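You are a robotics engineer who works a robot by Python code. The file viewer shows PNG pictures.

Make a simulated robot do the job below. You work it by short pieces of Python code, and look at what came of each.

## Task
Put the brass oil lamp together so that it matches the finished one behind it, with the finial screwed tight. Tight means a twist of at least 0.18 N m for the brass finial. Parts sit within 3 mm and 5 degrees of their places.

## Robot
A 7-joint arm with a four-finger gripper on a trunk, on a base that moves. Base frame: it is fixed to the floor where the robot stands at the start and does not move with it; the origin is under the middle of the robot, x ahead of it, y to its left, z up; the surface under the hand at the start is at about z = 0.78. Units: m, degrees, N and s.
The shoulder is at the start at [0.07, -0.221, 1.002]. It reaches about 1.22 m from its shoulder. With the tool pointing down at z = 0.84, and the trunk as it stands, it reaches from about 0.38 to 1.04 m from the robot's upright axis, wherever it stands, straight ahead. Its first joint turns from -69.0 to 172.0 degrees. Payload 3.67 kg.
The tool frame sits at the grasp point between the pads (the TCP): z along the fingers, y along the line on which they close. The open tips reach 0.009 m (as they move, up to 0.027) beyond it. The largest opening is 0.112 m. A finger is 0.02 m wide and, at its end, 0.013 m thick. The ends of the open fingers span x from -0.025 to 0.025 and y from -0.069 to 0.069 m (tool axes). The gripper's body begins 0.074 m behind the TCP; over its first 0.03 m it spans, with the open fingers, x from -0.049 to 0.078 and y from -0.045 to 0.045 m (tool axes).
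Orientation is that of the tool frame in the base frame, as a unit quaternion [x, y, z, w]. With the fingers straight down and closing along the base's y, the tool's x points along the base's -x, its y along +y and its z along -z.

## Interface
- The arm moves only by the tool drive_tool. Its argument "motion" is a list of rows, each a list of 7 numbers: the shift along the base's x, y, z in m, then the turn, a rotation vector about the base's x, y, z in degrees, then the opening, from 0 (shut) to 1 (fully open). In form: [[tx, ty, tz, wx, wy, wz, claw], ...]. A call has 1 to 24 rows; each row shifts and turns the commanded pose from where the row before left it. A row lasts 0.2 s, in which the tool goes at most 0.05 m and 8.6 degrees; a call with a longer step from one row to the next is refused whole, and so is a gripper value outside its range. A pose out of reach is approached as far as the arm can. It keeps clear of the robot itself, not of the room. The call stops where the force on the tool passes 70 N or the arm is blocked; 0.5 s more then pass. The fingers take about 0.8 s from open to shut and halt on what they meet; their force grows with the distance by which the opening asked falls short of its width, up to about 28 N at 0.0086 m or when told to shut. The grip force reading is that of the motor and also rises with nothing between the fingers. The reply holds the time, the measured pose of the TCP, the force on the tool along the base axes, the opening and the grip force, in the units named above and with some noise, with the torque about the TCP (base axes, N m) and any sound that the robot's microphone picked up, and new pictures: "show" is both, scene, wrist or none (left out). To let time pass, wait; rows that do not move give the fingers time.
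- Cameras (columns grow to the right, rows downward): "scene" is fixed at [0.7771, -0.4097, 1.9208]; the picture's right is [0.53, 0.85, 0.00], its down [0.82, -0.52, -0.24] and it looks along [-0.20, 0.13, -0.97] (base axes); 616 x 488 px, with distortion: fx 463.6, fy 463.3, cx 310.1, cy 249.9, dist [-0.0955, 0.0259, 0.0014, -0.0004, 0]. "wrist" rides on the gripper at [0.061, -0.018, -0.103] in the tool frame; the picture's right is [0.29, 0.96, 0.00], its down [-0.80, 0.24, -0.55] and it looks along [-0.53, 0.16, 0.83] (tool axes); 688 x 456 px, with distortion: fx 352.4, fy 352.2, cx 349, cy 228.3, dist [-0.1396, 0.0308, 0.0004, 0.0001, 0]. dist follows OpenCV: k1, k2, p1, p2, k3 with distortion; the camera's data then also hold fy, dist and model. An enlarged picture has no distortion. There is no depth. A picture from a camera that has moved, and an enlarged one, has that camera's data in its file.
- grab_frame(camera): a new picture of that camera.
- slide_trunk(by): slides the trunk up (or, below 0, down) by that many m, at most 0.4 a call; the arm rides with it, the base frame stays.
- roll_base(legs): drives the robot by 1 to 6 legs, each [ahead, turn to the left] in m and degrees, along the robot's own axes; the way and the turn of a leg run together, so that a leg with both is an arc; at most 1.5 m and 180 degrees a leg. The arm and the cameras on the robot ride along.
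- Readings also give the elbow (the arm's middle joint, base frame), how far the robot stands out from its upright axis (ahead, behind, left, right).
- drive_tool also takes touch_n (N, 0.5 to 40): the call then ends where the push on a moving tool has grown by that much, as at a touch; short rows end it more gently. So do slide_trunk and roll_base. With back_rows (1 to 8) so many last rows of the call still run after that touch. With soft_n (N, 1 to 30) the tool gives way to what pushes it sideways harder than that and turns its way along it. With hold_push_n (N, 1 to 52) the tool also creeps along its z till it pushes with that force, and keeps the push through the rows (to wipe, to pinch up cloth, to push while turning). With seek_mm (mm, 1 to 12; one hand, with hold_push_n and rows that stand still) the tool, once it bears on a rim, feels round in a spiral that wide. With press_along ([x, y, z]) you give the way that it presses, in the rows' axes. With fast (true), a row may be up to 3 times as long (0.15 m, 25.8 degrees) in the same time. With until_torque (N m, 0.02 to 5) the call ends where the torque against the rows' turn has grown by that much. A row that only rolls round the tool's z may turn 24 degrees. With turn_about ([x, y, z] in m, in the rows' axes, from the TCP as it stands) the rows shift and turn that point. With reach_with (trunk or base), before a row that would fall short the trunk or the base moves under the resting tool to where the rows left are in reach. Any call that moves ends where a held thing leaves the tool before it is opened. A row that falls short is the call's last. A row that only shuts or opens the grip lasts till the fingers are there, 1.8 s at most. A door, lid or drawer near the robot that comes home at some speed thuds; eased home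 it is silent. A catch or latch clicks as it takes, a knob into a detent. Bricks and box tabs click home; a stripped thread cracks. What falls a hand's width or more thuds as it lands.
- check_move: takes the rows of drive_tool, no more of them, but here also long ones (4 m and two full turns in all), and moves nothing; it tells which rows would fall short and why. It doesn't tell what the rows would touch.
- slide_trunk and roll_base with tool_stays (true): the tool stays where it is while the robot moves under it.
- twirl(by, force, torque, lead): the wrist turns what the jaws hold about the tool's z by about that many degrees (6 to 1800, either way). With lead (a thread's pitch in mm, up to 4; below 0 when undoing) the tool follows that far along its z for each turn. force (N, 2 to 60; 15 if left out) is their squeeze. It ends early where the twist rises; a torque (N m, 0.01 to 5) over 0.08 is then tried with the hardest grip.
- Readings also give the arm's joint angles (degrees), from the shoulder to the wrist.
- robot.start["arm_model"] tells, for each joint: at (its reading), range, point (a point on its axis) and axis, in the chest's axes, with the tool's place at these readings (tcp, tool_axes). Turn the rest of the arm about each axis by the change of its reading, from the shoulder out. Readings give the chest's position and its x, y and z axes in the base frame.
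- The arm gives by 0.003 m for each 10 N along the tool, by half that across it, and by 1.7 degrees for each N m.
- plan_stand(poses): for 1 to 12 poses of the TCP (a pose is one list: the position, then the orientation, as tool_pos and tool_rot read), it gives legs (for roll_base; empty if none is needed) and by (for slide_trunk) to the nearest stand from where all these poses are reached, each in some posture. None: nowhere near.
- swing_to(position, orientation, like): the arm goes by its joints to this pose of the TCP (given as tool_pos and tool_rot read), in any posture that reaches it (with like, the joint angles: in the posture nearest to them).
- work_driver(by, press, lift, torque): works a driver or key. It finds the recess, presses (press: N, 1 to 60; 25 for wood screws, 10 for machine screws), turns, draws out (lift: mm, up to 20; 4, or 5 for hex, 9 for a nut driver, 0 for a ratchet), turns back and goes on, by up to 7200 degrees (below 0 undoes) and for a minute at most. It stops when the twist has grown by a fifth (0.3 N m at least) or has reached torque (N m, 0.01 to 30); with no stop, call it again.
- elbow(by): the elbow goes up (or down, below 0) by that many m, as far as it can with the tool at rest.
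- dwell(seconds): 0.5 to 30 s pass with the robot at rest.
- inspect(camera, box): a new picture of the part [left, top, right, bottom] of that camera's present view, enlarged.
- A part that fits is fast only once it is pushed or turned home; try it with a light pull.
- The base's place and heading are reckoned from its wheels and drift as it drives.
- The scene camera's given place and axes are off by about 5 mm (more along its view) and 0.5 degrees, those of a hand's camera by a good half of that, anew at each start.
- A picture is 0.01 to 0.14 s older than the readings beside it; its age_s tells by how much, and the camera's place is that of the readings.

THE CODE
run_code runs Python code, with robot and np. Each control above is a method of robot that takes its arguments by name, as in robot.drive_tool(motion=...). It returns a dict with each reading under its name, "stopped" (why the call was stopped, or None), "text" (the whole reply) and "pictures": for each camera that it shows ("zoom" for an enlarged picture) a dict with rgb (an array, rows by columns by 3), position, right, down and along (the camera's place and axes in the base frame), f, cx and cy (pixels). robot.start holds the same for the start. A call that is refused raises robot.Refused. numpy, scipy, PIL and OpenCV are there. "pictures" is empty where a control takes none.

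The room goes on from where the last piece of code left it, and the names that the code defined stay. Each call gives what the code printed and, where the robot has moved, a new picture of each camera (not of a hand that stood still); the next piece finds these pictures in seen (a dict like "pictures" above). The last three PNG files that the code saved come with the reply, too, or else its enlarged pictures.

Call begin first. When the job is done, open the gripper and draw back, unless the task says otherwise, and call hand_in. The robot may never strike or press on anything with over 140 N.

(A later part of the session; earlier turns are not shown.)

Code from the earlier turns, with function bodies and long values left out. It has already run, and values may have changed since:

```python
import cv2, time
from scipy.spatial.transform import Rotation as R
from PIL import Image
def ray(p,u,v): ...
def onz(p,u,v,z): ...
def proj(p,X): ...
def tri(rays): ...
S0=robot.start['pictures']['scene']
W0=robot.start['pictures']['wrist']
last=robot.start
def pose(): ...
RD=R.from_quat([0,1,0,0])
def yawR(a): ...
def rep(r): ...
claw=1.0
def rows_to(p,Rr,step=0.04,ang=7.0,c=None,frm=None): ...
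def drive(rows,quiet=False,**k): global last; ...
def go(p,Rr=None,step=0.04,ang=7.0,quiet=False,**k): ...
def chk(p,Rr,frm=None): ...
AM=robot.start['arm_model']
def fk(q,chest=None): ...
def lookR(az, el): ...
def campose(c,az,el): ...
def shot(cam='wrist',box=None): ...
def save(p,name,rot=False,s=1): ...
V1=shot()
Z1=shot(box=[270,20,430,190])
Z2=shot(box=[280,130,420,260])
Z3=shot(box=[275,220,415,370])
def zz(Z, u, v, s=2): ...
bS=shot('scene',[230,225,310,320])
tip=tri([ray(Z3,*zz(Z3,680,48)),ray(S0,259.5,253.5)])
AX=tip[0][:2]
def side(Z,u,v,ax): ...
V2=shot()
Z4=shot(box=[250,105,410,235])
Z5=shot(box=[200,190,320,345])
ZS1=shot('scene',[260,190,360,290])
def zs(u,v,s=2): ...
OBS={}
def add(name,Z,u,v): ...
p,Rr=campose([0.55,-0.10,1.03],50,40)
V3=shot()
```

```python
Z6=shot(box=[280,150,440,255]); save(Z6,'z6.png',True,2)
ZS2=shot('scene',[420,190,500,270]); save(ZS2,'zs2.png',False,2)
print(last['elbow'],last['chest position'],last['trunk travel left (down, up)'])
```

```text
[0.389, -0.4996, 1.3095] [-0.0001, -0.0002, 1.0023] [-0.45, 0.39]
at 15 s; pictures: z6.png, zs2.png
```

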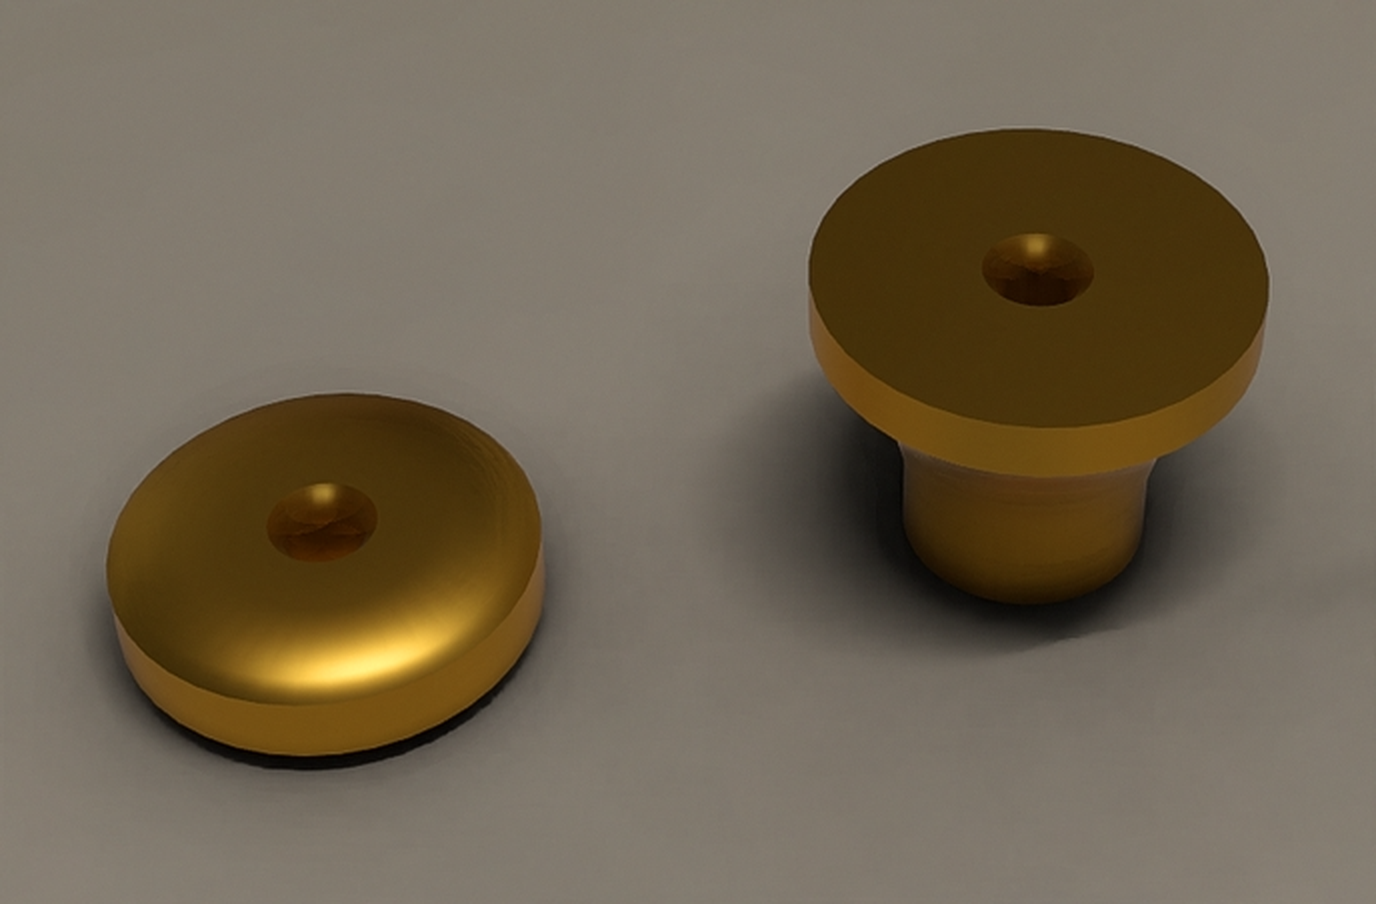

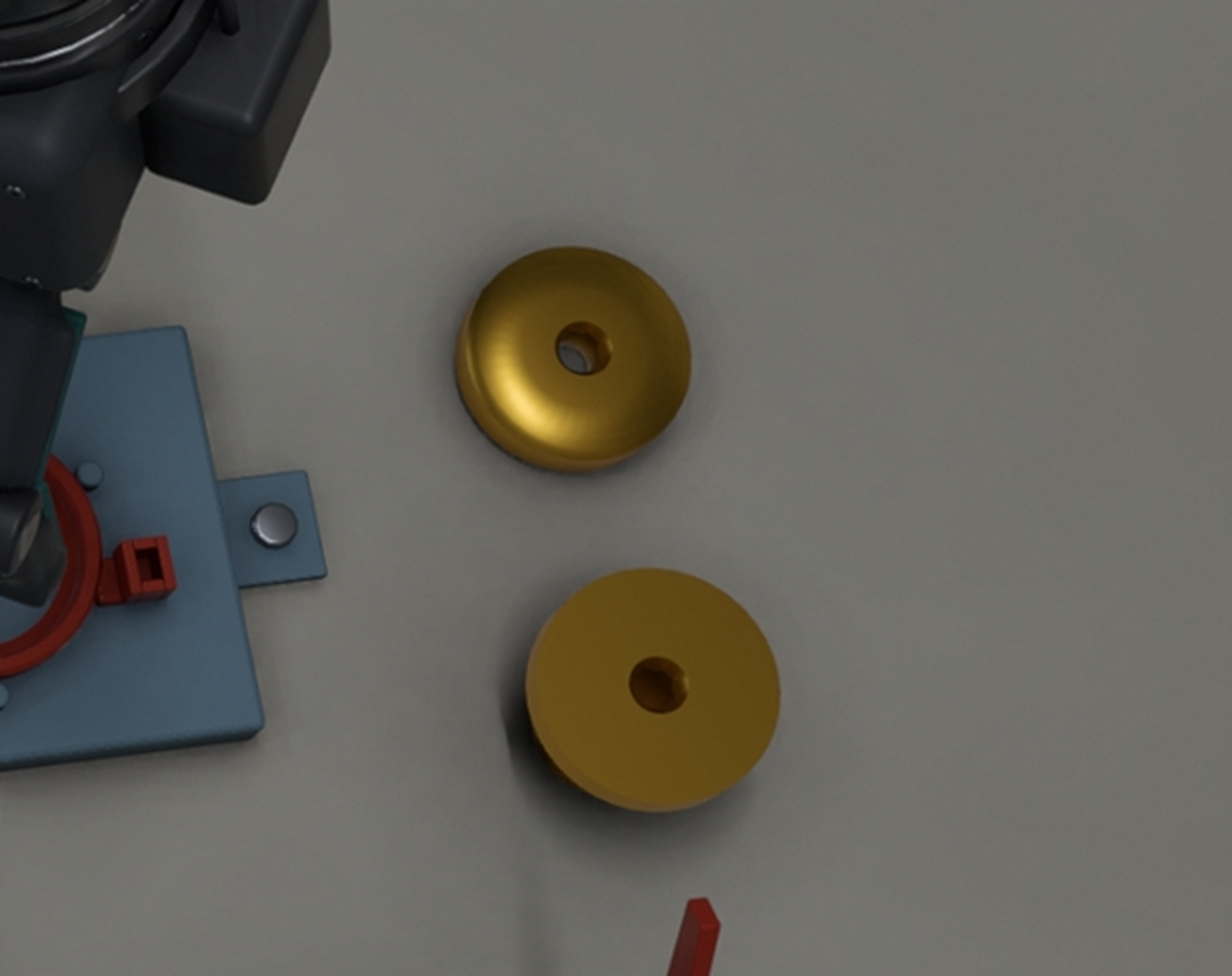

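```python
add('disc',Z6,*zz(Z6,322,522)); add('disc',ZS2,*zs(584,348))
add('cup',Z6,*zz(Z6,1038,269)); add('cup',ZS2,*zs(659,684))
for n in ('disc','cup'): print(n,tri([ray(*o) for o in OBS[n]]))
def tiltR(az,th): return R.from_euler('z',az,degrees=True)*R.from_euler('y',-th,degrees=True)*RD
print(tiltR(-22,50).as_matrix())
last=robot.slide_trunk(by=0.25); rep(last); print(last['elbow'])
RT=tiltR(-22,50)
go([0.55,-0.15,1.22],RT); print(last['elbow'])
for tgt in ([0.529,-0.197,0.80],[0.667,0.108,0.80],[0.59,-0.635,1.12],[0.59,-0.635,0.83]): chk(tgt,RT)
chk([0.79,-0.6,0.8],yawR(-25)); chk([0.39,-0.52,0.8],yawR(-25))
```

```text
disc (array([0.666, 0.115, 0.787]), [0.0068, 0.0068])
cup (array([0.7367, 0.0742, 0.8109]), [0.0065, 0.0065])
[[-0.596   0.3746  0.7103]
 [ 0.2408  0.9272 -0.287 ]
 [-0.766   0.     -0.6428]]
t 18.2 pos [0.6087, -0.0291, 1.1992] rot [-0.281, 0.949, 0.08, 0.119] F [-0.8, 0.2, 0.1] T [-0.01, -0.01, 0.02] w 0.112 g 0.0 q [136.4, 35.6, 57.1, 122.9, -66.1, -55.0, 41.0] stop None
[0.389, -0.5006, 1.558]
t 20.6 pos [0.5569, -0.1337, 1.2191] rot [0.114, 0.915, -0.063, 0.382] F [0.4, 0.2, 0.0] T [0.0, -0.03, -0.03] w 0.112 g 0.2 q [155.1, 29.6, 43.7, 143.9, -104.1, -65.7, 119.9] stop None
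[0.2906, -0.4584, 1.6633]
would fall short: row 1, 2, 3, 4, 5 (row 1: joint 4 at its end (1 is at the shoulder); short by 0.081 m and 2.0 degrees; another posture of the arm reaches the last pose; with reach_with the robot looks for a place from which the rows are in reach)
every row is in reach
would fall short: row 1, 2, 3, 4, 5, 6 (row 1: joint 4 at its end (1 is at the shoulder); short by 0.075 m and 2.0 degrees; another posture of the arm reaches the last pose; with reach_with the robot looks for a place from which the rows are in reach)
would fall short: row 1, 2, 3, 4, 5, 6, 7 (row 1: joint 4 at its end (1 is at the shoulder); short by 0.087 m and 2.0 degrees; another posture of the arm reaches the last pose; with reach_with the robot looks for a place from which the rows are in reach)
every row is in reach
would fall short: row 1, 2, 3, 4, 5, 6 (row 1: joint 4 at its end (1 is at the shoulder); short by 0.095 m and 7.0 degrees; another posture of the arm reaches the last pose; with reach_with the robot looks for a place from which the rows are in reach)
at 21 s; pictures: scene, wrist
```

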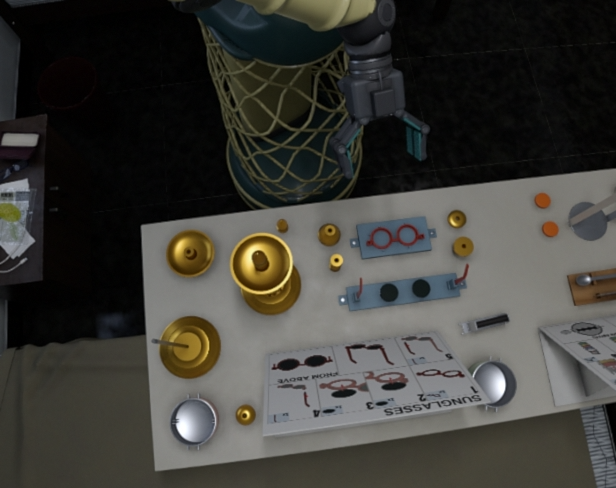

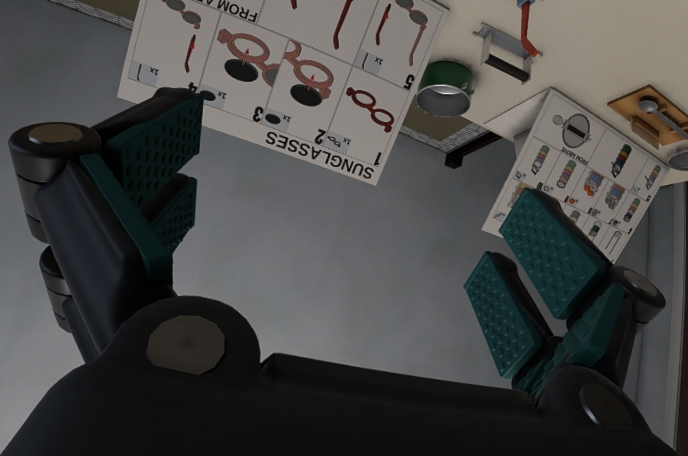

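```python
im=np.clip(255*(S0['rgb']/255.)**0.4,0,255).astype(np.uint8).copy()
im2=np.clip(255*(seen['scene']['rgb']/255.)**0.4,0,255).astype(np.uint8).copy()
for I in (im,im2):
  for cx,col in ((0,(0,255,0)),(-0.13,(255,0,0))):
    a=np.linspace(0,2*np.pi,60); P=proj(S0,np.stack([cx+0.3*np.cos(a),0.3*np.sin(a),0*a+0.1],1))
    for u,v in P: cv2.circle(I,(int(u),int(v)),1,col,-1)
Image.fromarray(np.hstack([im,im2])).save('b.png')
print(last['robot x, y, heading'],last['stands out'])
```

```text
[-0.0018, -0.0011, -0.0] [0.598, 0.28, 0.3, 0.55]
at 21 s; pictures: b.png
```

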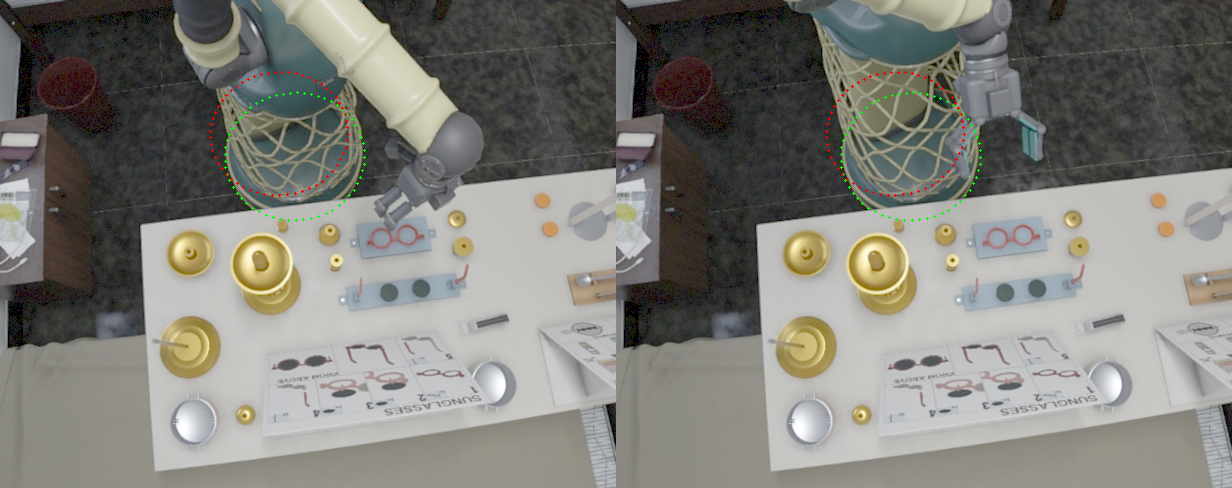

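```python
last=robot.roll_base(legs=[[-0.13,0]],touch_n=10); rep(last); print(last['robot x, y, heading'],last['elbow'])
go([0.55,-0.15,1.25],yawR(-22)); print(last['elbow'])
go([0.52,-0.60,1.25],yawR(-40)); print(last['elbow'])
V4=shot()
```

```text
t 23.6 pos [0.4249, -0.1315, 1.2211] rot [0.114, 0.915, -0.064, 0.382] F [-0.2, -1.0, 0.7] T [0.01, -0.05, 0.01] w 0.112 g 0.1 q [155.1, 29.6, 43.7, 143.8, -104.0, -65.7, 119.8] stop None
[-0.1287, 0.0013, -0.2] [0.1571, -0.4553, 1.6614]
t 25.7 pos [0.553, -0.1483, 1.2498] rot [0.189, 0.982, 0.001, -0.001] F [-0.3, 0.0, -0.3] T [-0.05, 0.03, 0.01] w 0.112 g 0.1 q [140.5, 35.1, 48.7, 106.7, -52.8, -74.7, 73.2] stop None
[0.2356, -0.4958, 1.5764]
t 29.4 pos [0.5154, -0.6022, 1.2473] rot [0.343, 0.939, 0.001, 0.0] F [0.1, -0.8, 0.4] T [0.02, -0.01, 0.01] w 0.112 g 0.1 q [157.1, 69.3, 30.6, 96.0, -70.3, -93.8, 56.3] stop None
[0.0458, -0.6998, 1.4242]
at 29 s; pictures: scene, wrist
```

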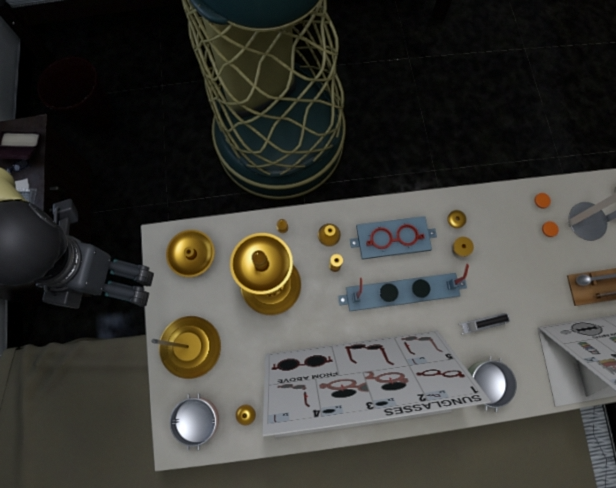

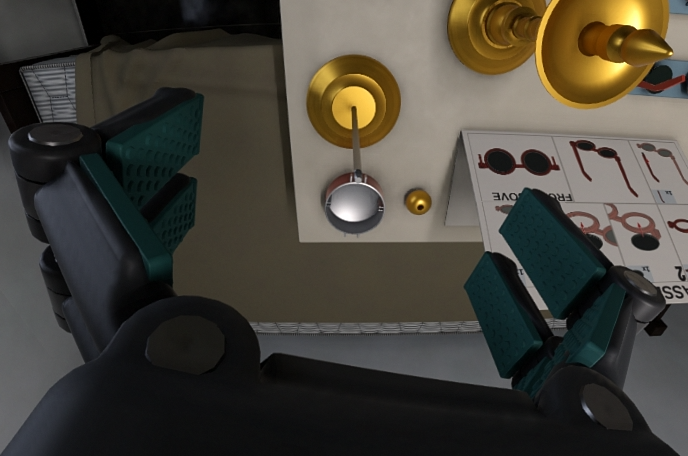

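```python
PRE=[Z1,Z2,Z3,Z4,Z5,Z6,V1,V2,V3,W0]
for z in PRE: z['kind']='pre'
for z in (ZS1,ZS2,S0,bS): z['kind']='scene'
_shot=shot
def shot(cam='wrist',box=None):
    z=_shot(cam,box); z['kind']=cam; z['tool']=pose(); return z
Z7=shot(box=[300,85,450,225]); save(Z7,'z7.png',False,2)
ZS3=shot('scene',[145,315,225,379]); save(ZS3,'zs3.png',False,2)
ZS4=shot('scene',[200,380,290,450]); save(ZS4,'zs4.png',False,2)
Z7b=shot(box=[590,10,688,80])
```

```text
at 29 s; pictures: z7.png, zs3.png, zs4.png
```

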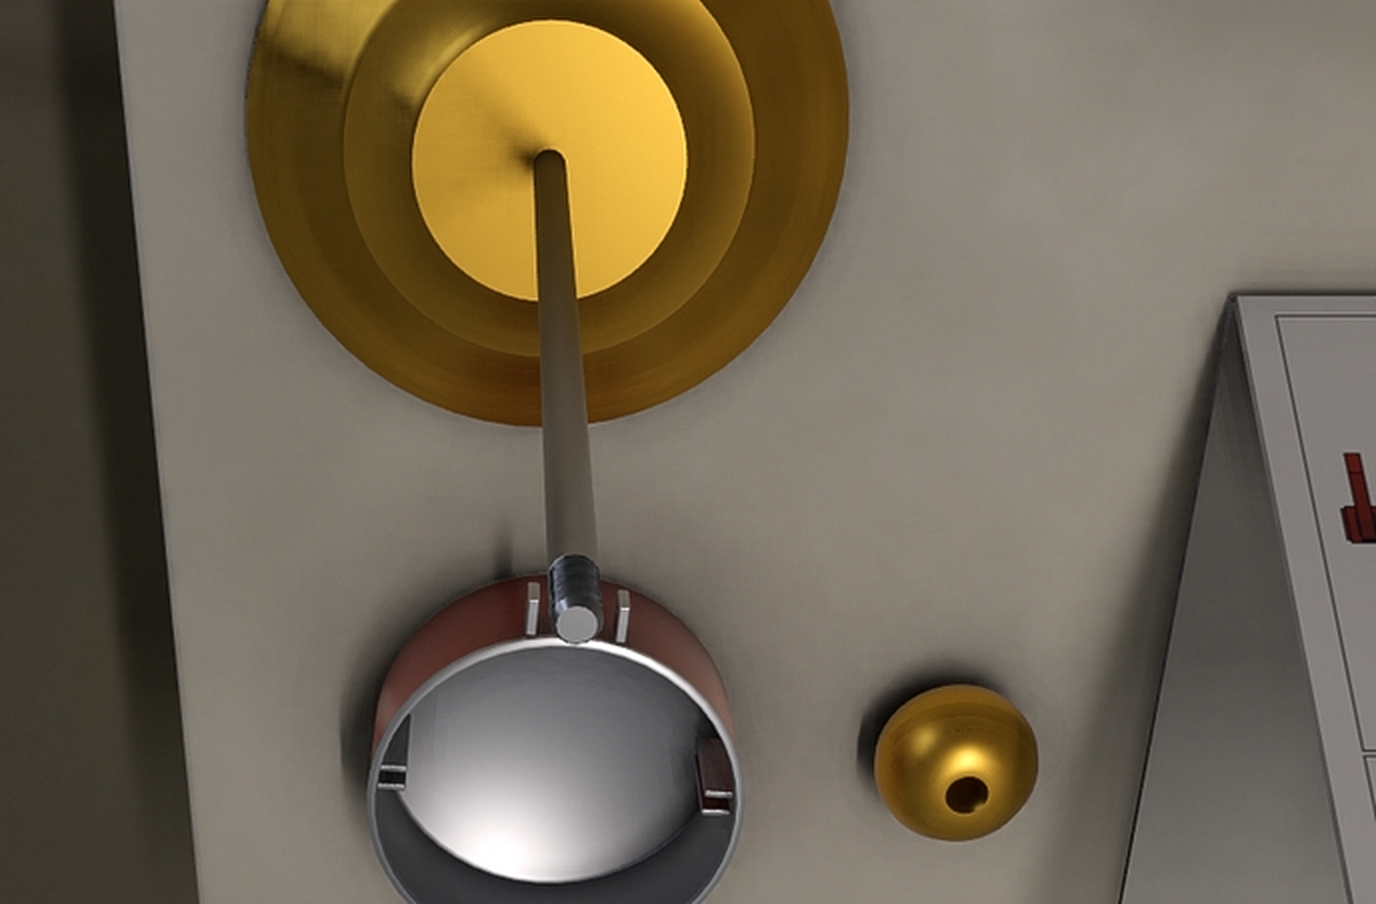

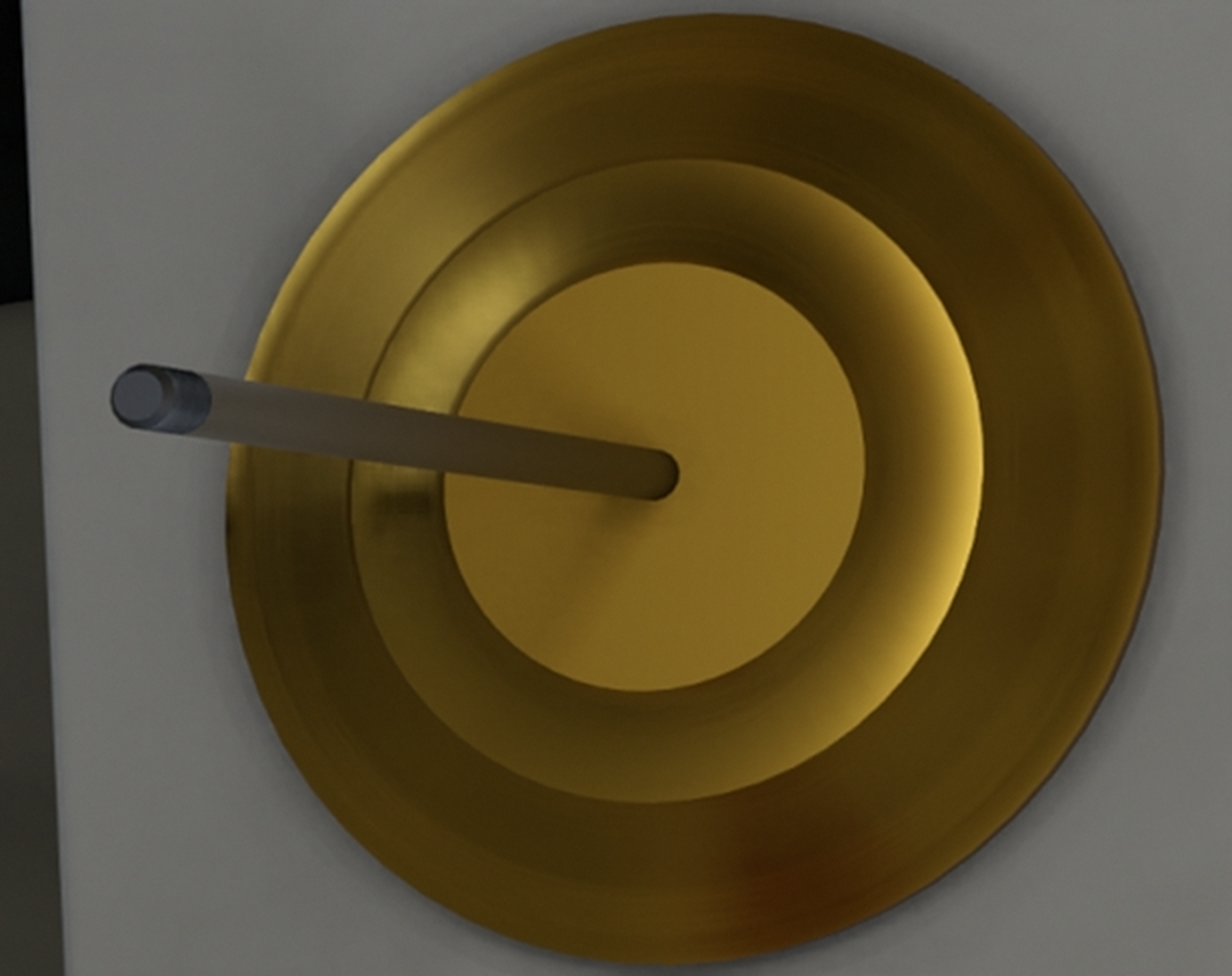

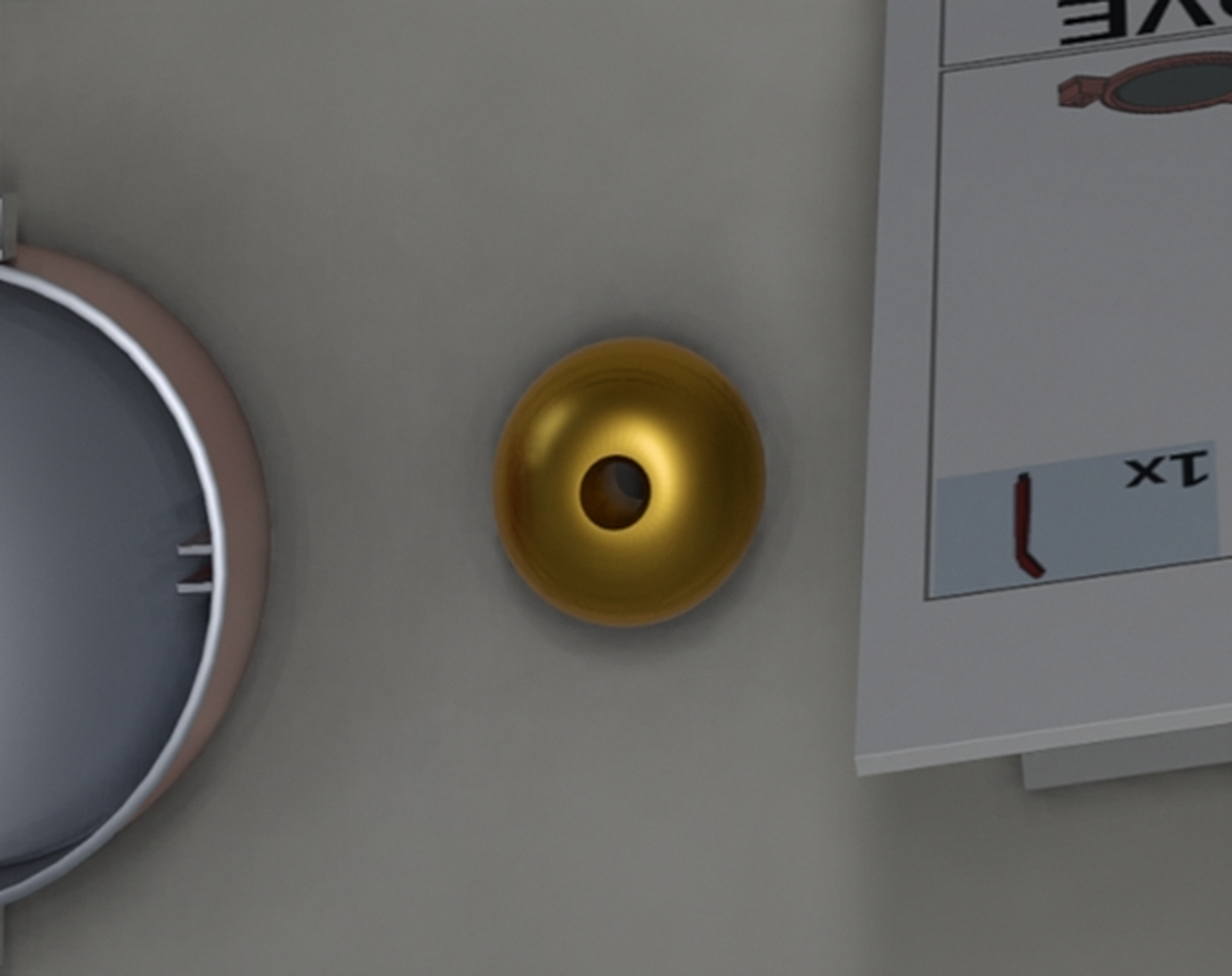

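```python
add('rod',Z7,*zs(577,623)); add('rod',ZS3,*zs(137,398))
add('foot',Z7,*zs(550,164)); add('foot',ZS3,*zs(654,475))
add('ball',Z7,*zs(967,795)); add('ball',ZS4,*zs(615,492))
for n in ('rod','foot','ball'): print(n,tri([ray(*o) for o in OBS[n]]))
ROD=tri([ray(*o) for o in OBS['rod']])[0]; FOOT=tri([ray(*o) for o in OBS['foot']])[0]
def zoomat(X,cam='wrist',half=40,ref=None):
    ref=shot(cam) if ref is None else ref
    u,v=proj(ref,X)[0]; h,w=ref['rgb'].shape[:2]
    hw=half*w/h
    u=np.clip(u,hw,w-hw); v=np.clip(v,half,h-half)
    return shot(cam,[u-hw,v-half,u+hw,v+half])
def crop(Z,X,r=100,s=2):
    u,v=np.round(proj(Z,X)[0]).astype(int)
    im=Image.fromarray(Z['rgb']).crop((u-r,v-r,u+r,v+r)).resize((2*r*s,2*r*s),Image.LANCZOS)
    return np.array(im),(u-r,v-r)
SHEET={}
def sheet(items,name,r=100,s=2,cols=3):
    tiles=[];meta=[]
    for n,Z,X in items:
        t,o=crop(Z,X,r,s); t=t.copy(); cv2.putText(t,'%d %s'%(len(meta),n),(4,16),0,0.55,(0,255,0),1); tiles.append(t); meta.append((n,Z,o))
    while len(tiles)%cols: tiles.append(np.zeros_like(tiles[0]))
    Image.fromarray(np.vstack([np.hstack(tiles[i:i+cols]) for i in range(0,len(tiles),cols)])).save(name)
    SHEET[name]=(meta,r,s,cols)
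def pick(name,u,v):
    meta,r,s,cols=SHEET[name]; T=2*r*s
    i=int(v//T)*cols+int(u//T); n,Z,o=meta[i]
    uu=(u%T+0.5)/s-0.5+o[0]; vv=(v%T+0.5)/s-0.5+o[1]
    add(n,Z,uu,vv); return n
items=[]
for yaw,dz in ((-40,0.11),(-115,0.11),(35,0.11)):
    Rr=yawR(yaw); p=ROD+Rr.apply([0.012,0,0])+[0,0,dz]
    go(p,Rr); robot.dwell(seconds=0.5)
    ref=shot()
    print(proj(ref,ROD),proj(ref,FOOT),last['elbow'])
    items+= [('rod',zoomat(ROD,ref=ref),ROD),('foot',zoomat(FOOT,ref=ref),FOOT)]
sheet(items,'c1.png')
```

```text
rod (array([ 0.5891, -0.6286,  1.0621]), [0.0052, 0.0052])
foot (array([ 0.5885, -0.6285,  0.8166]), [0.0058, 0.0058])
ball (array([ 0.7939, -0.5897,  0.8205]), [0.0076, 0.0076])
t 31.2 pos [0.5805, -0.6206, 1.1725] rot [0.343, 0.939, 0.0, 0.001] F [0.3, -0.4, -0.7] T [0.02, 0.01, -0.03] w 0.112 g 0.0 q [145.0, 64.2, 30.6, 88.3, -68.8, -83.7, 51.4] stop None
[[345.6504 140.3927]] [[347.0321  72.9032]] [0.1039, -0.6831, 1.4309]
t 34.7 pos [0.5951, -0.6164, 1.1702] rot [0.844, 0.537, -0.002, -0.003] F [-0.7, 0.8, -0.5] T [-0.01, 0.0, 0.03] w 0.112 g 0.1 q [146.7, 58.7, 23.5, 86.3, -62.7, -79.4, 123.9] stop None
[[344.2337 142.8806]] [[347.4681  75.697 ]] [0.1211, -0.6548, 1.4688]
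t 40.2 pos [0.5798, -0.636, 1.1744] rot [-0.301, 0.954, 0.004, -0.002] F [0.6, -0.3, -0.2] T [0.0, 0.0, 0.02] w 0.112 g 0.0 q [141.2, 67.0, 37.4, 86.6, -71.6, -87.7, -24.4] stop None
[[342.5987 137.9143]] [[344.3947  72.0207]] [0.1002, -0.6889, 1.4034]
at 41 s; pictures: scene, wrist, c1.png
```

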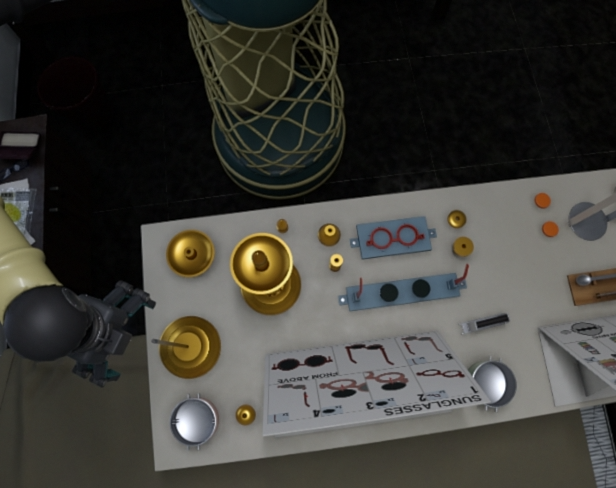

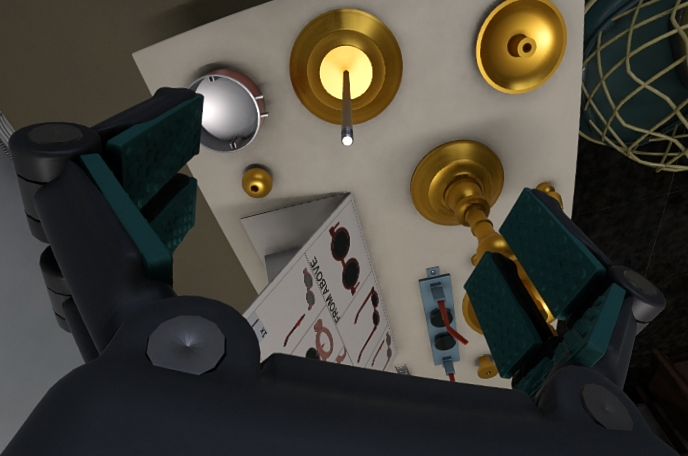

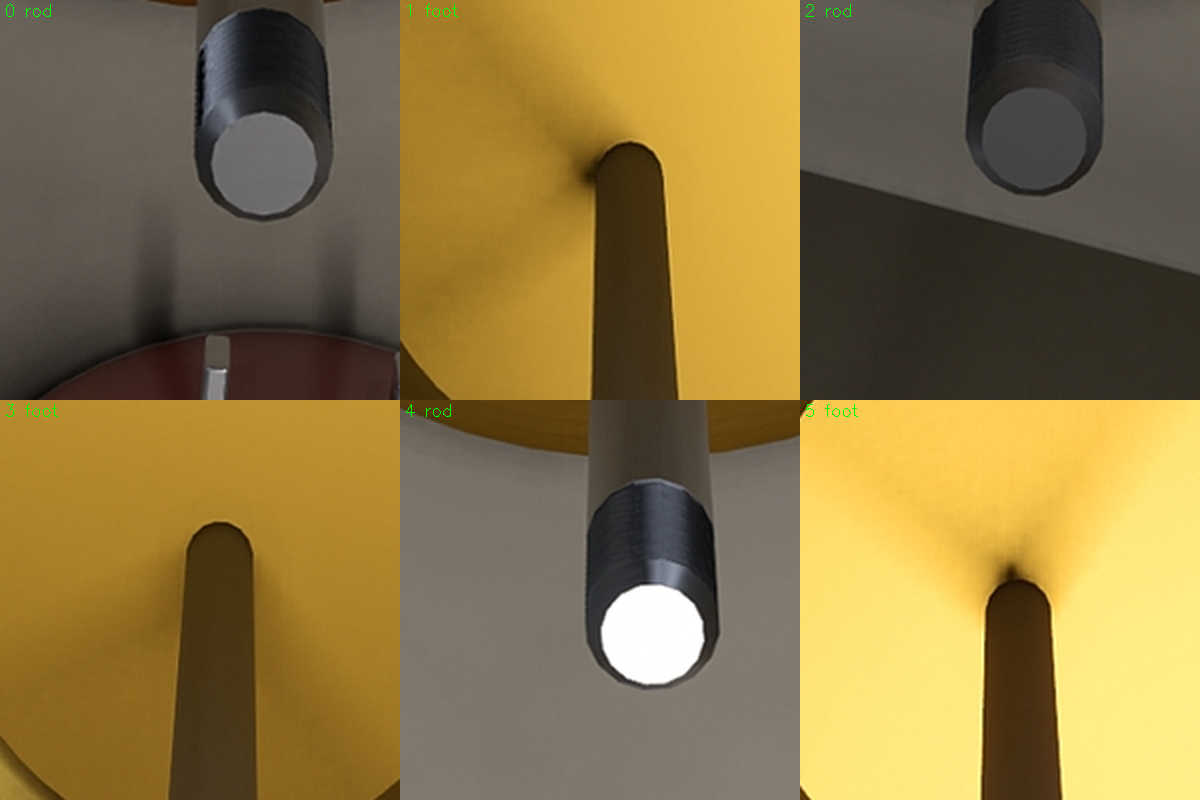

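```python
for uv in [(264,163),(630,174),(1034,139),(220,555),(653,634),(1018,612)]: pick('c1.png',*uv)
for n in ('rod','foot'): print(n,tri([ray(*o) for o in OBS[n] if o[0]['kind']=='wrist']))
ROD=tri([ray(*o) for o in OBS['rod'] if o[0]['kind']=='wrist'])[0]
ref=shot()
DISH=onz(ref,527,47,0.81); BALL=onz(ref,256,187,0.812)
items=[('dish',zoomat(DISH,ref=ref),DISH),('ball',zoomat(BALL,ref=ref),BALL)]
sref=shot('scene')
items+=[('dish',zoomat(DISH,'scene',ref=sref),DISH)]
print(DISH,BALL)
# side view
u22=np.array([np.cos(np.radians(-22)),np.sin(np.radians(-22)),0])
go(ROD-0.07*u22+[0,0,0.11],yawR(-22))
go(ROD-0.07*u22+[0,0,0.06],RT); robot.dwell(seconds=0.5)
ref=shot(); items+=[('rod',zoomat(ROD,ref=ref),ROD)]
go(ROD-0.07*u22+[0,0,0.0],RT); robot.dwell(seconds=0.5)
ref=shot(); items+=[('rod',zoomat(ROD,ref=ref),ROD)]
print(last['elbow'])
sheet(items,'c2.png')
```

```text
rod (array([ 0.5897, -0.6248,  1.0588]), [0.0009, 0.0002, 0.0022, 0.0013])
foot (array([ 0.5898, -0.6249,  0.8031]), [0.0009, 0.0008, 0.0017, 0.0009])
[ 0.3845 -0.5141  0.81  ] [ 0.7934 -0.5833  0.812 ]
t 43.0 pos [0.5233, -0.5983, 1.1703] rot [0.191, 0.982, -0.002, 0.001] F [-0.1, -0.1, -0.2] T [0.0, 0.05, 0.0] w 0.112 g 0.1 q [150.3, 71.9, 31.9, 98.6, -74.6, -88.6, 39.8] stop None
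t 45.1 pos [0.5256, -0.5987, 1.1193] rot [0.171, 0.89, -0.081, 0.414] F [-0.8, -0.2, 0.0] T [0.01, 0.02, -0.01] w 0.112 g 0.0 q [147.3, 97.6, 38.2, 124.5, -133.0, -67.7, 57.1] stop None
t 46.4 pos [0.5274, -0.5956, 1.0568] rot [0.178, 0.889, -0.079, 0.415] F [-0.1, 0.3, -0.7] T [-0.02, -0.02, 0.01] w 0.112 g 0.0 q [144.2, 97.6, 33.2, 124.1, -139.5, -62.5, 62.9] stop None
[-0.0665, -0.7374, 1.1925]
at 47 s; pictures: scene, wrist, c2.png
```

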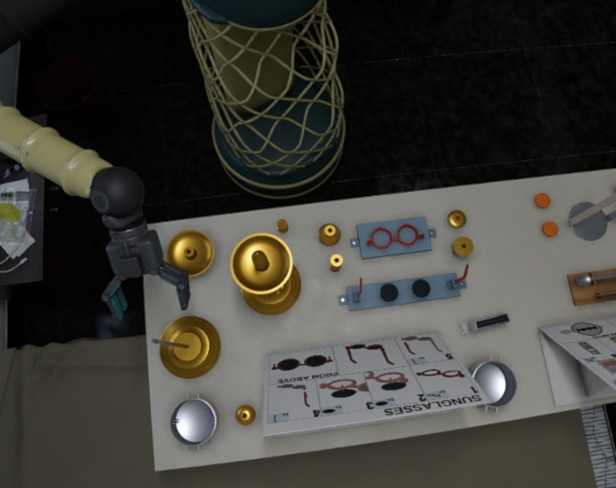

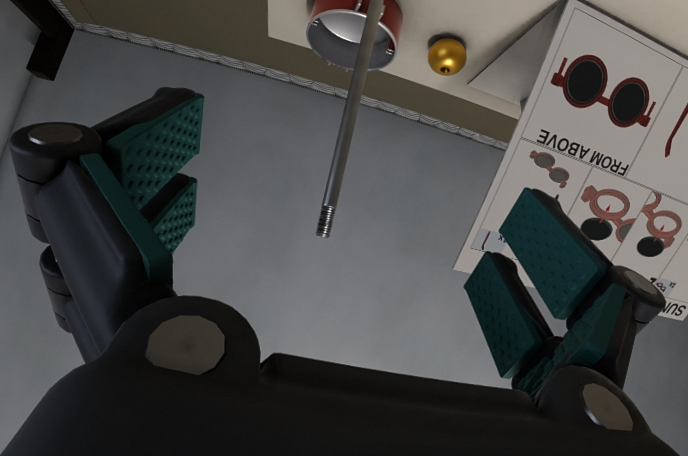

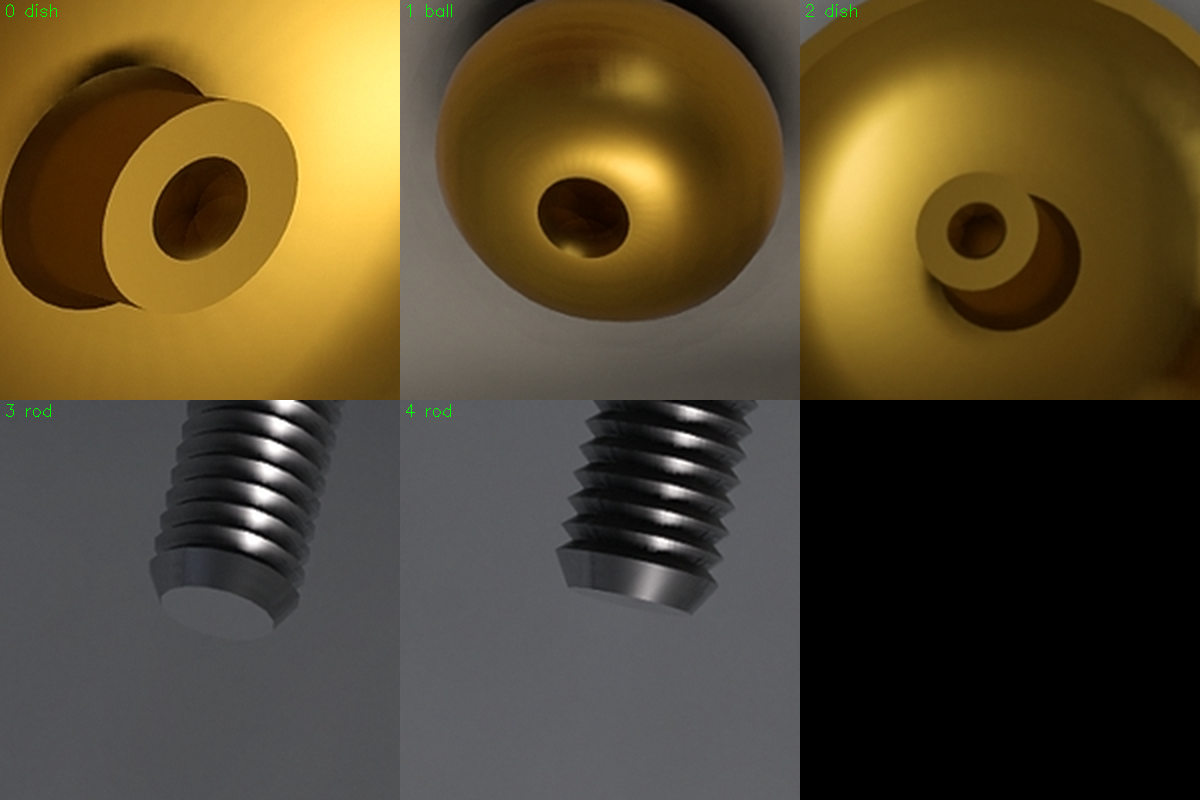

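```python
for uv in [(200,208),(583,217),(976,231),(217,613),(630,600)]: pick('c2.png',*uv)
from scipy.optimize import least_squares
CAL=np.zeros(15)
def fix(Z,c=None):
    c=CAL if c is None else c
    M=np.stack([Z['right'],Z['down'],Z['along']],1); P=np.array(Z['position'],float)
    k=Z['kind']; e=c[0:6] if k in('wrist','pre') else c[6:12]
    P=P+M@e[:3]; M=M@R.from_rotvec(e[3:]).as_matrix()
    if k=='pre':
        Q=R.from_rotvec([0,0,c[14]]).as_matrix(); P=Q@P+[c[12],c[13],0]; M=Q@M
    o={a:b for a,b in Z.items() if a!='rgb'}; o.update(position=P,right=M[:,0],down=M[:,1],along=M[:,2]); return o
PT={}
def bundle(verbose=True):
    global CAL
    names=[n for n in OBS if len(OBS[n])>=2]
    X0=np.concatenate([tri([ray(*o) for o in OBS[n]])[0] for n in names])
    sig=np.array([.003]*3+[.005]*3+[.006]*3+[.009]*3+[.005,.005,.008])
    def res(x,show=False):
        c=x[:15]; out=[c/sig]
        for i,n in enumerate(names):
            X=x[15+3*i:18+3*i]; ee=[]
            for Z,u,v in OBS[n]:
                F=fix(Z,c); dist=np.linalg.norm(X-F['position'])
                e=(proj(F,X)[0]-[u,v])/F['f']*dist
                s=0.0003 if Z['kind']=='scene' else np.hypot(0.0003,0.001*dist)
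                out.append(e/s); ee.append((Z['kind'][0],round(float(np.linalg.norm(e)*1000),1)))
            if show: print(n,X,ee); PT[n]=X.copy()
        return np.concatenate(out)
    s=least_squares(res,np.r_[CAL,X0],loss='soft_l1',x_scale=0.001); CAL=s.x[:15]; res(s.x,True); print(CAL)
bundle()
for i in range(4):
    last=robot.dwell(seconds=0.5); rep(last)
print(last['text'])
last=robot.elbow(by=0.3); rep(last); print(last['elbow'])
```

```text
col [ 0.6025 -0.2184  0.8494] [('p', 1.0), ('s', 0.1), ('p', 0.4)]
bell [ 0.5266 -0.188   0.8255] [('p', 0.2), ('s', 0.1)]
disc [0.6633 0.12   0.7912] [('p', 0.4), ('s', 0.2)]
cup [0.733  0.0787 0.8159] [('p', 0.2), ('s', 0.1)]
rod [ 0.5894 -0.6258  1.0582] [('w', 0.8), ('s', 0.1), ('w', 0.9), ('w', 0.3), ('w', 0.5), ('w', 1.0), ('w', 0.3)]
foot [ 0.5893 -0.6253  0.8075] [('w', 0.4), ('s', 0.0), ('w', 0.9), ('w', 1.3), ('w', 0.5)]
ball [ 0.796  -0.5856  0.8148] [('w', 0.4), ('s', 0.0), ('w', 0.3)]
dish [ 0.3882 -0.5127  0.8127] [('w', 0.1), ('s', 0.0)]
[-0.0018 -0.0014  0.0009 -0.0031 -0.002   0.0094  0.0018 -0.0042  0.0012
  0.0032  0.0044 -0.0112 -0.0006  0.0054 -0.0034]
t 47.4 pos [0.5273, -0.5957, 1.0571] rot [0.177, 0.889, -0.079, 0.415] F [0.1, 0.1, -0.4] T [-0.03, 0.01, -0.02] w 0.112 g 0.1 q [144.3, 97.6, 33.2, 124.0, -139.3, -62.6, 62.8] stop None
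t 47.9 pos [0.5273, -0.5957, 1.0571] rot [0.177, 0.889, -0.079, 0.415] F [-1.2, -0.6, 0.6] T [0.02, -0.01, -0.02] w 0.112 g 0.0 q [144.3, 97.6, 33.2, 124.0, -139.3, -62.6, 62.8] stop None
t 48.4 pos [0.5273, -0.5957, 1.0571] rot [0.177, 0.889, -0.079, 0.415] F [-1.6, -0.7, 0.1] T [0.02, 0.03, 0.0] w 0.112 g 0.1 q [144.3, 97.6, 33.2, 124.0, -139.3, -62.6, 62.8] stop None
t 48.9 pos [0.5274, -0.5957, 1.0571] rot [0.177, 0.889, -0.079, 0.415] F [-0.1, 0.2, -0.2] T [-0.01, -0.01, -0.02] w 0.112 g 0.1 q [144.3, 97.6, 33.2, 124.0, -139.3, -62.6, 62.8] stop None
time_s: 48.9
tool_pos: [0.5274, -0.5957, 1.0571]
tool_rot: [0.177, 0.889, -0.079, 0.415]
ft_force: [-0.1, 0.2, -0.2]
mean force: [0.29, -0.12, -0.22]
wrist_torque: [-0.01, -0.01, -0.02]
gripper_width: 0.112
grip_force: 0.1
joint angles: [144.3, 97.6, 33.2, 124.0, -139.3, -62.6, 62.8]
elbow: [-0.0665, -0.7387, 1.1939]
trunk travel left (down, up): [-0.7, 0.14]
robot x, y, heading: [-0.1285, 0.0012, -0.2]
stands out: [0.706, 0.28, 0.3, 0.826]
chest position: [-0.1316, -0.0001, 1.2518]
chest axes: [[1.0, 0.0012, -0.0002], [-0.0012, 1.0, 0.0008], [0.0002, -0.0008, 1.0]]
t 55.2 pos [0.5273, -0.5957, 1.0571] rot [0.177, 0.889, -0.079, 0.415] F [0.7, -0.5, -0.9] T [-0.02, 0.02, -0.01] w 0.112 g 0.0 q [117.8, 94.4, 54.2, 123.7, -141.7, -58.1, 68.5] stop None
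[-0.0588, -0.7416, 1.2504]
at 55 s; pictures: scene, wrist
```

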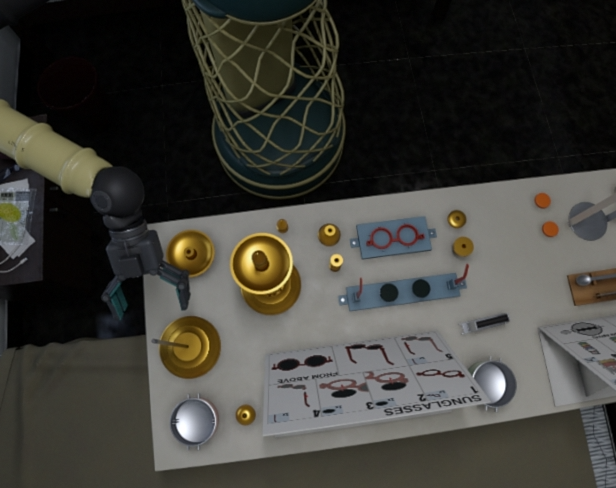

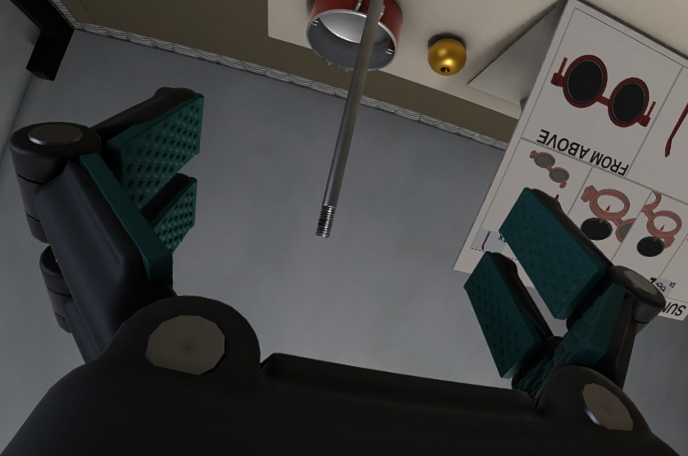

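```python
last=robot.elbow(by=0.3); rep(last); print(last['elbow'])
def err(p,Rr):
    p0,R0=pose(); return (np.array(p)-p0)*1000,(Rr*R0.inv()).as_rotvec(degrees=True)
def hold(n=2,c=None,quiet=True): return drive([[0,0,0,0,0,0,claw if c is None else c]]*n,quiet=quiet)
tgt=PT['rod']-0.07*u22+[0,0,0.04]
for i in range(3):
    go(tgt,RT,quiet=True); print(err(tgt,RT),last['time_s'])
    hold(3); print('  ',err(tgt,RT),last['time_s'])
print(last['elbow'],last['joint angles'])
```

```text
t 60.1 pos [0.5273, -0.5957, 1.0571] rot [0.177, 0.889, -0.079, 0.415] F [-0.9, 0.0, -0.4] T [0.02, 0.01, 0.03] w 0.112 g 0.0 q [117.8, 94.4, 54.2, 123.7, -141.7, -58.1, 68.5] stop None
[-0.0588, -0.7416, 1.2504]
(array([-0.285 ,  2.6232,  0.9979]), array([ 0.2791,  0.2052, -0.1391])) 61.1
   (array([-0.285 ,  2.4232,  0.8979]), array([ 0.2791,  0.2052, -0.1391])) 61.8
(array([ 1.515 , -1.1768, -1.7021]), array([-0.0225, -0.258 , -0.2368])) 62.4
   (array([ 1.515 , -0.9768, -1.5021]), array([-0.0225, -0.258 , -0.2368])) 63.1
(array([-0.385 ,  1.0232,  0.7979]), array([0.1364, 0.2328, 0.1667])) 63.7
   (array([-0.485 ,  0.9232,  0.3979]), array([0.1364, 0.2328, 0.1667])) 64.4
[-0.0673, -0.7417, 1.2403] [120.3, 95.5, 58.4, 124.4, -136.2, -62.1, 63.0]
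at 64 s; pictures: scene, wrist
```

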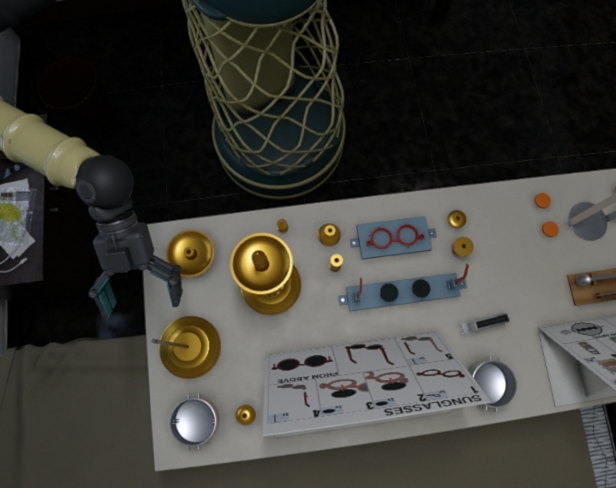

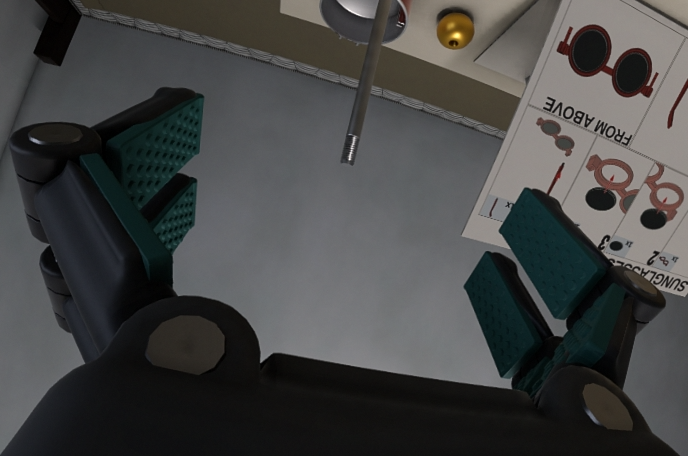

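```python
RNG=np.array(AM['range'])
def ik(p,Rr,q0,q2=None,chest=None,w=0.0005):
    def f(q):
        pts,t,M=fk(q,chest)
        e=np.r_[(t-p)*100,(R.from_matrix(M)*Rr.inv()).as_rotvec()*30,w*(q-q0)]
        if q2 is not None: e=np.r_[e,(q[1]-q2)*0.1]
        return e
    s=least_squares(f,np.clip(q0,RNG[:,0]+1,RNG[:,1]-1),bounds=(RNG[:,0],RNG[:,1]))
    return s.x,np.linalg.norm(s.fun[:6]),fk(s.x,chest)[0][3]
for z in (1.10,0.95,0.83):
    q=np.array(last['joint angles'],float)
    for q2 in (85,70,55,45,35,25):
        q,e,el=ik(np.array([0.589,-0.6255,z]),RT,q,q2)
        print(z,q2,np.round(q),round(e,3),el)
```

```text
1.1 85 [ 162.   85.   12.  115. -133.  -54.   66.] 0.0 [-0.012  -0.7379  1.3052]
1.1 70 [ 167.   70.   -4.  115. -134.  -42.   81.] 0.0 [ 0.0132 -0.71    1.4287]
1.1 55 [ 163.   55.  -11.  115. -142.  -31.  102.] 0.0 [ 0.0594 -0.6504  1.5345]
1.1 45 [ 159.   45.  -16.  115. -153.  -25.  122.] 0.0 [ 0.1003 -0.5951  1.59  ]
1.1 35 [ 156.   38.  -19.  115. -164.  -22.  138.] 0.135 [ 0.1308 -0.5527  1.6182]
1.1 25 [ 156.   37.  -19.  115. -164.  -22.  140.] 0.472 [ 0.137  -0.5435  1.6233]
0.95 85 [ 102.   85.   57.  111. -150.  -46.   80.] 0.0 [ 0.0161 -0.7359  1.262 ]
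0.95 70 [ 142.   70.    5.  111. -157.  -38.  103.] 0.0 [ 0.0786 -0.7081  1.3852]
0.95 55 [ 142.   59.   -3.  111. -164.  -35.  121.] 0.244 [ 0.1306 -0.6672  1.4531]
0.95 45 [ 142.   56.   -5.  111. -164.  -34.  124.] 0.678 [ 0.1439 -0.655   1.4672]
0.95 35 [ 141.   54.   -6.  111. -164.  -33.  127.] 1.1 [ 0.1566 -0.6425  1.4799]
0.95 25 [ 141.   51.   -7.  111. -164.  -33.  129.] 1.512 [ 0.1689 -0.6299  1.4911]
0.83 85 [  59.   80.   90.  105. -164.  -43.   89.] 0.055 [ 0.0427 -0.7274  1.2039]
0.83 70 [  11.   74.  147.  105. -160.  -47.   72.] 0.076 [-0.0009 -0.7156  1.1146]
0.83 55 [  12.   74.  147.  105. -160.  -47.   72.] 0.336 [ 0.0006 -0.7143  1.111 ]
0.83 45 [  12.   73.  147.  104. -161.  -47.   72.] 0.509 [ 0.0016 -0.7134  1.1085]
0.83 35 [  12.   73.  147.  104. -161.  -48.   71.] 0.68 [ 0.0026 -0.7125  1.1062]
0.83 25 [  12.   73.  147.  104. -161.  -48.   71.] 0.851 [ 0.0036 -0.7116  1.1038]
at 64 s; pictures: none, as the robot has not moved
```

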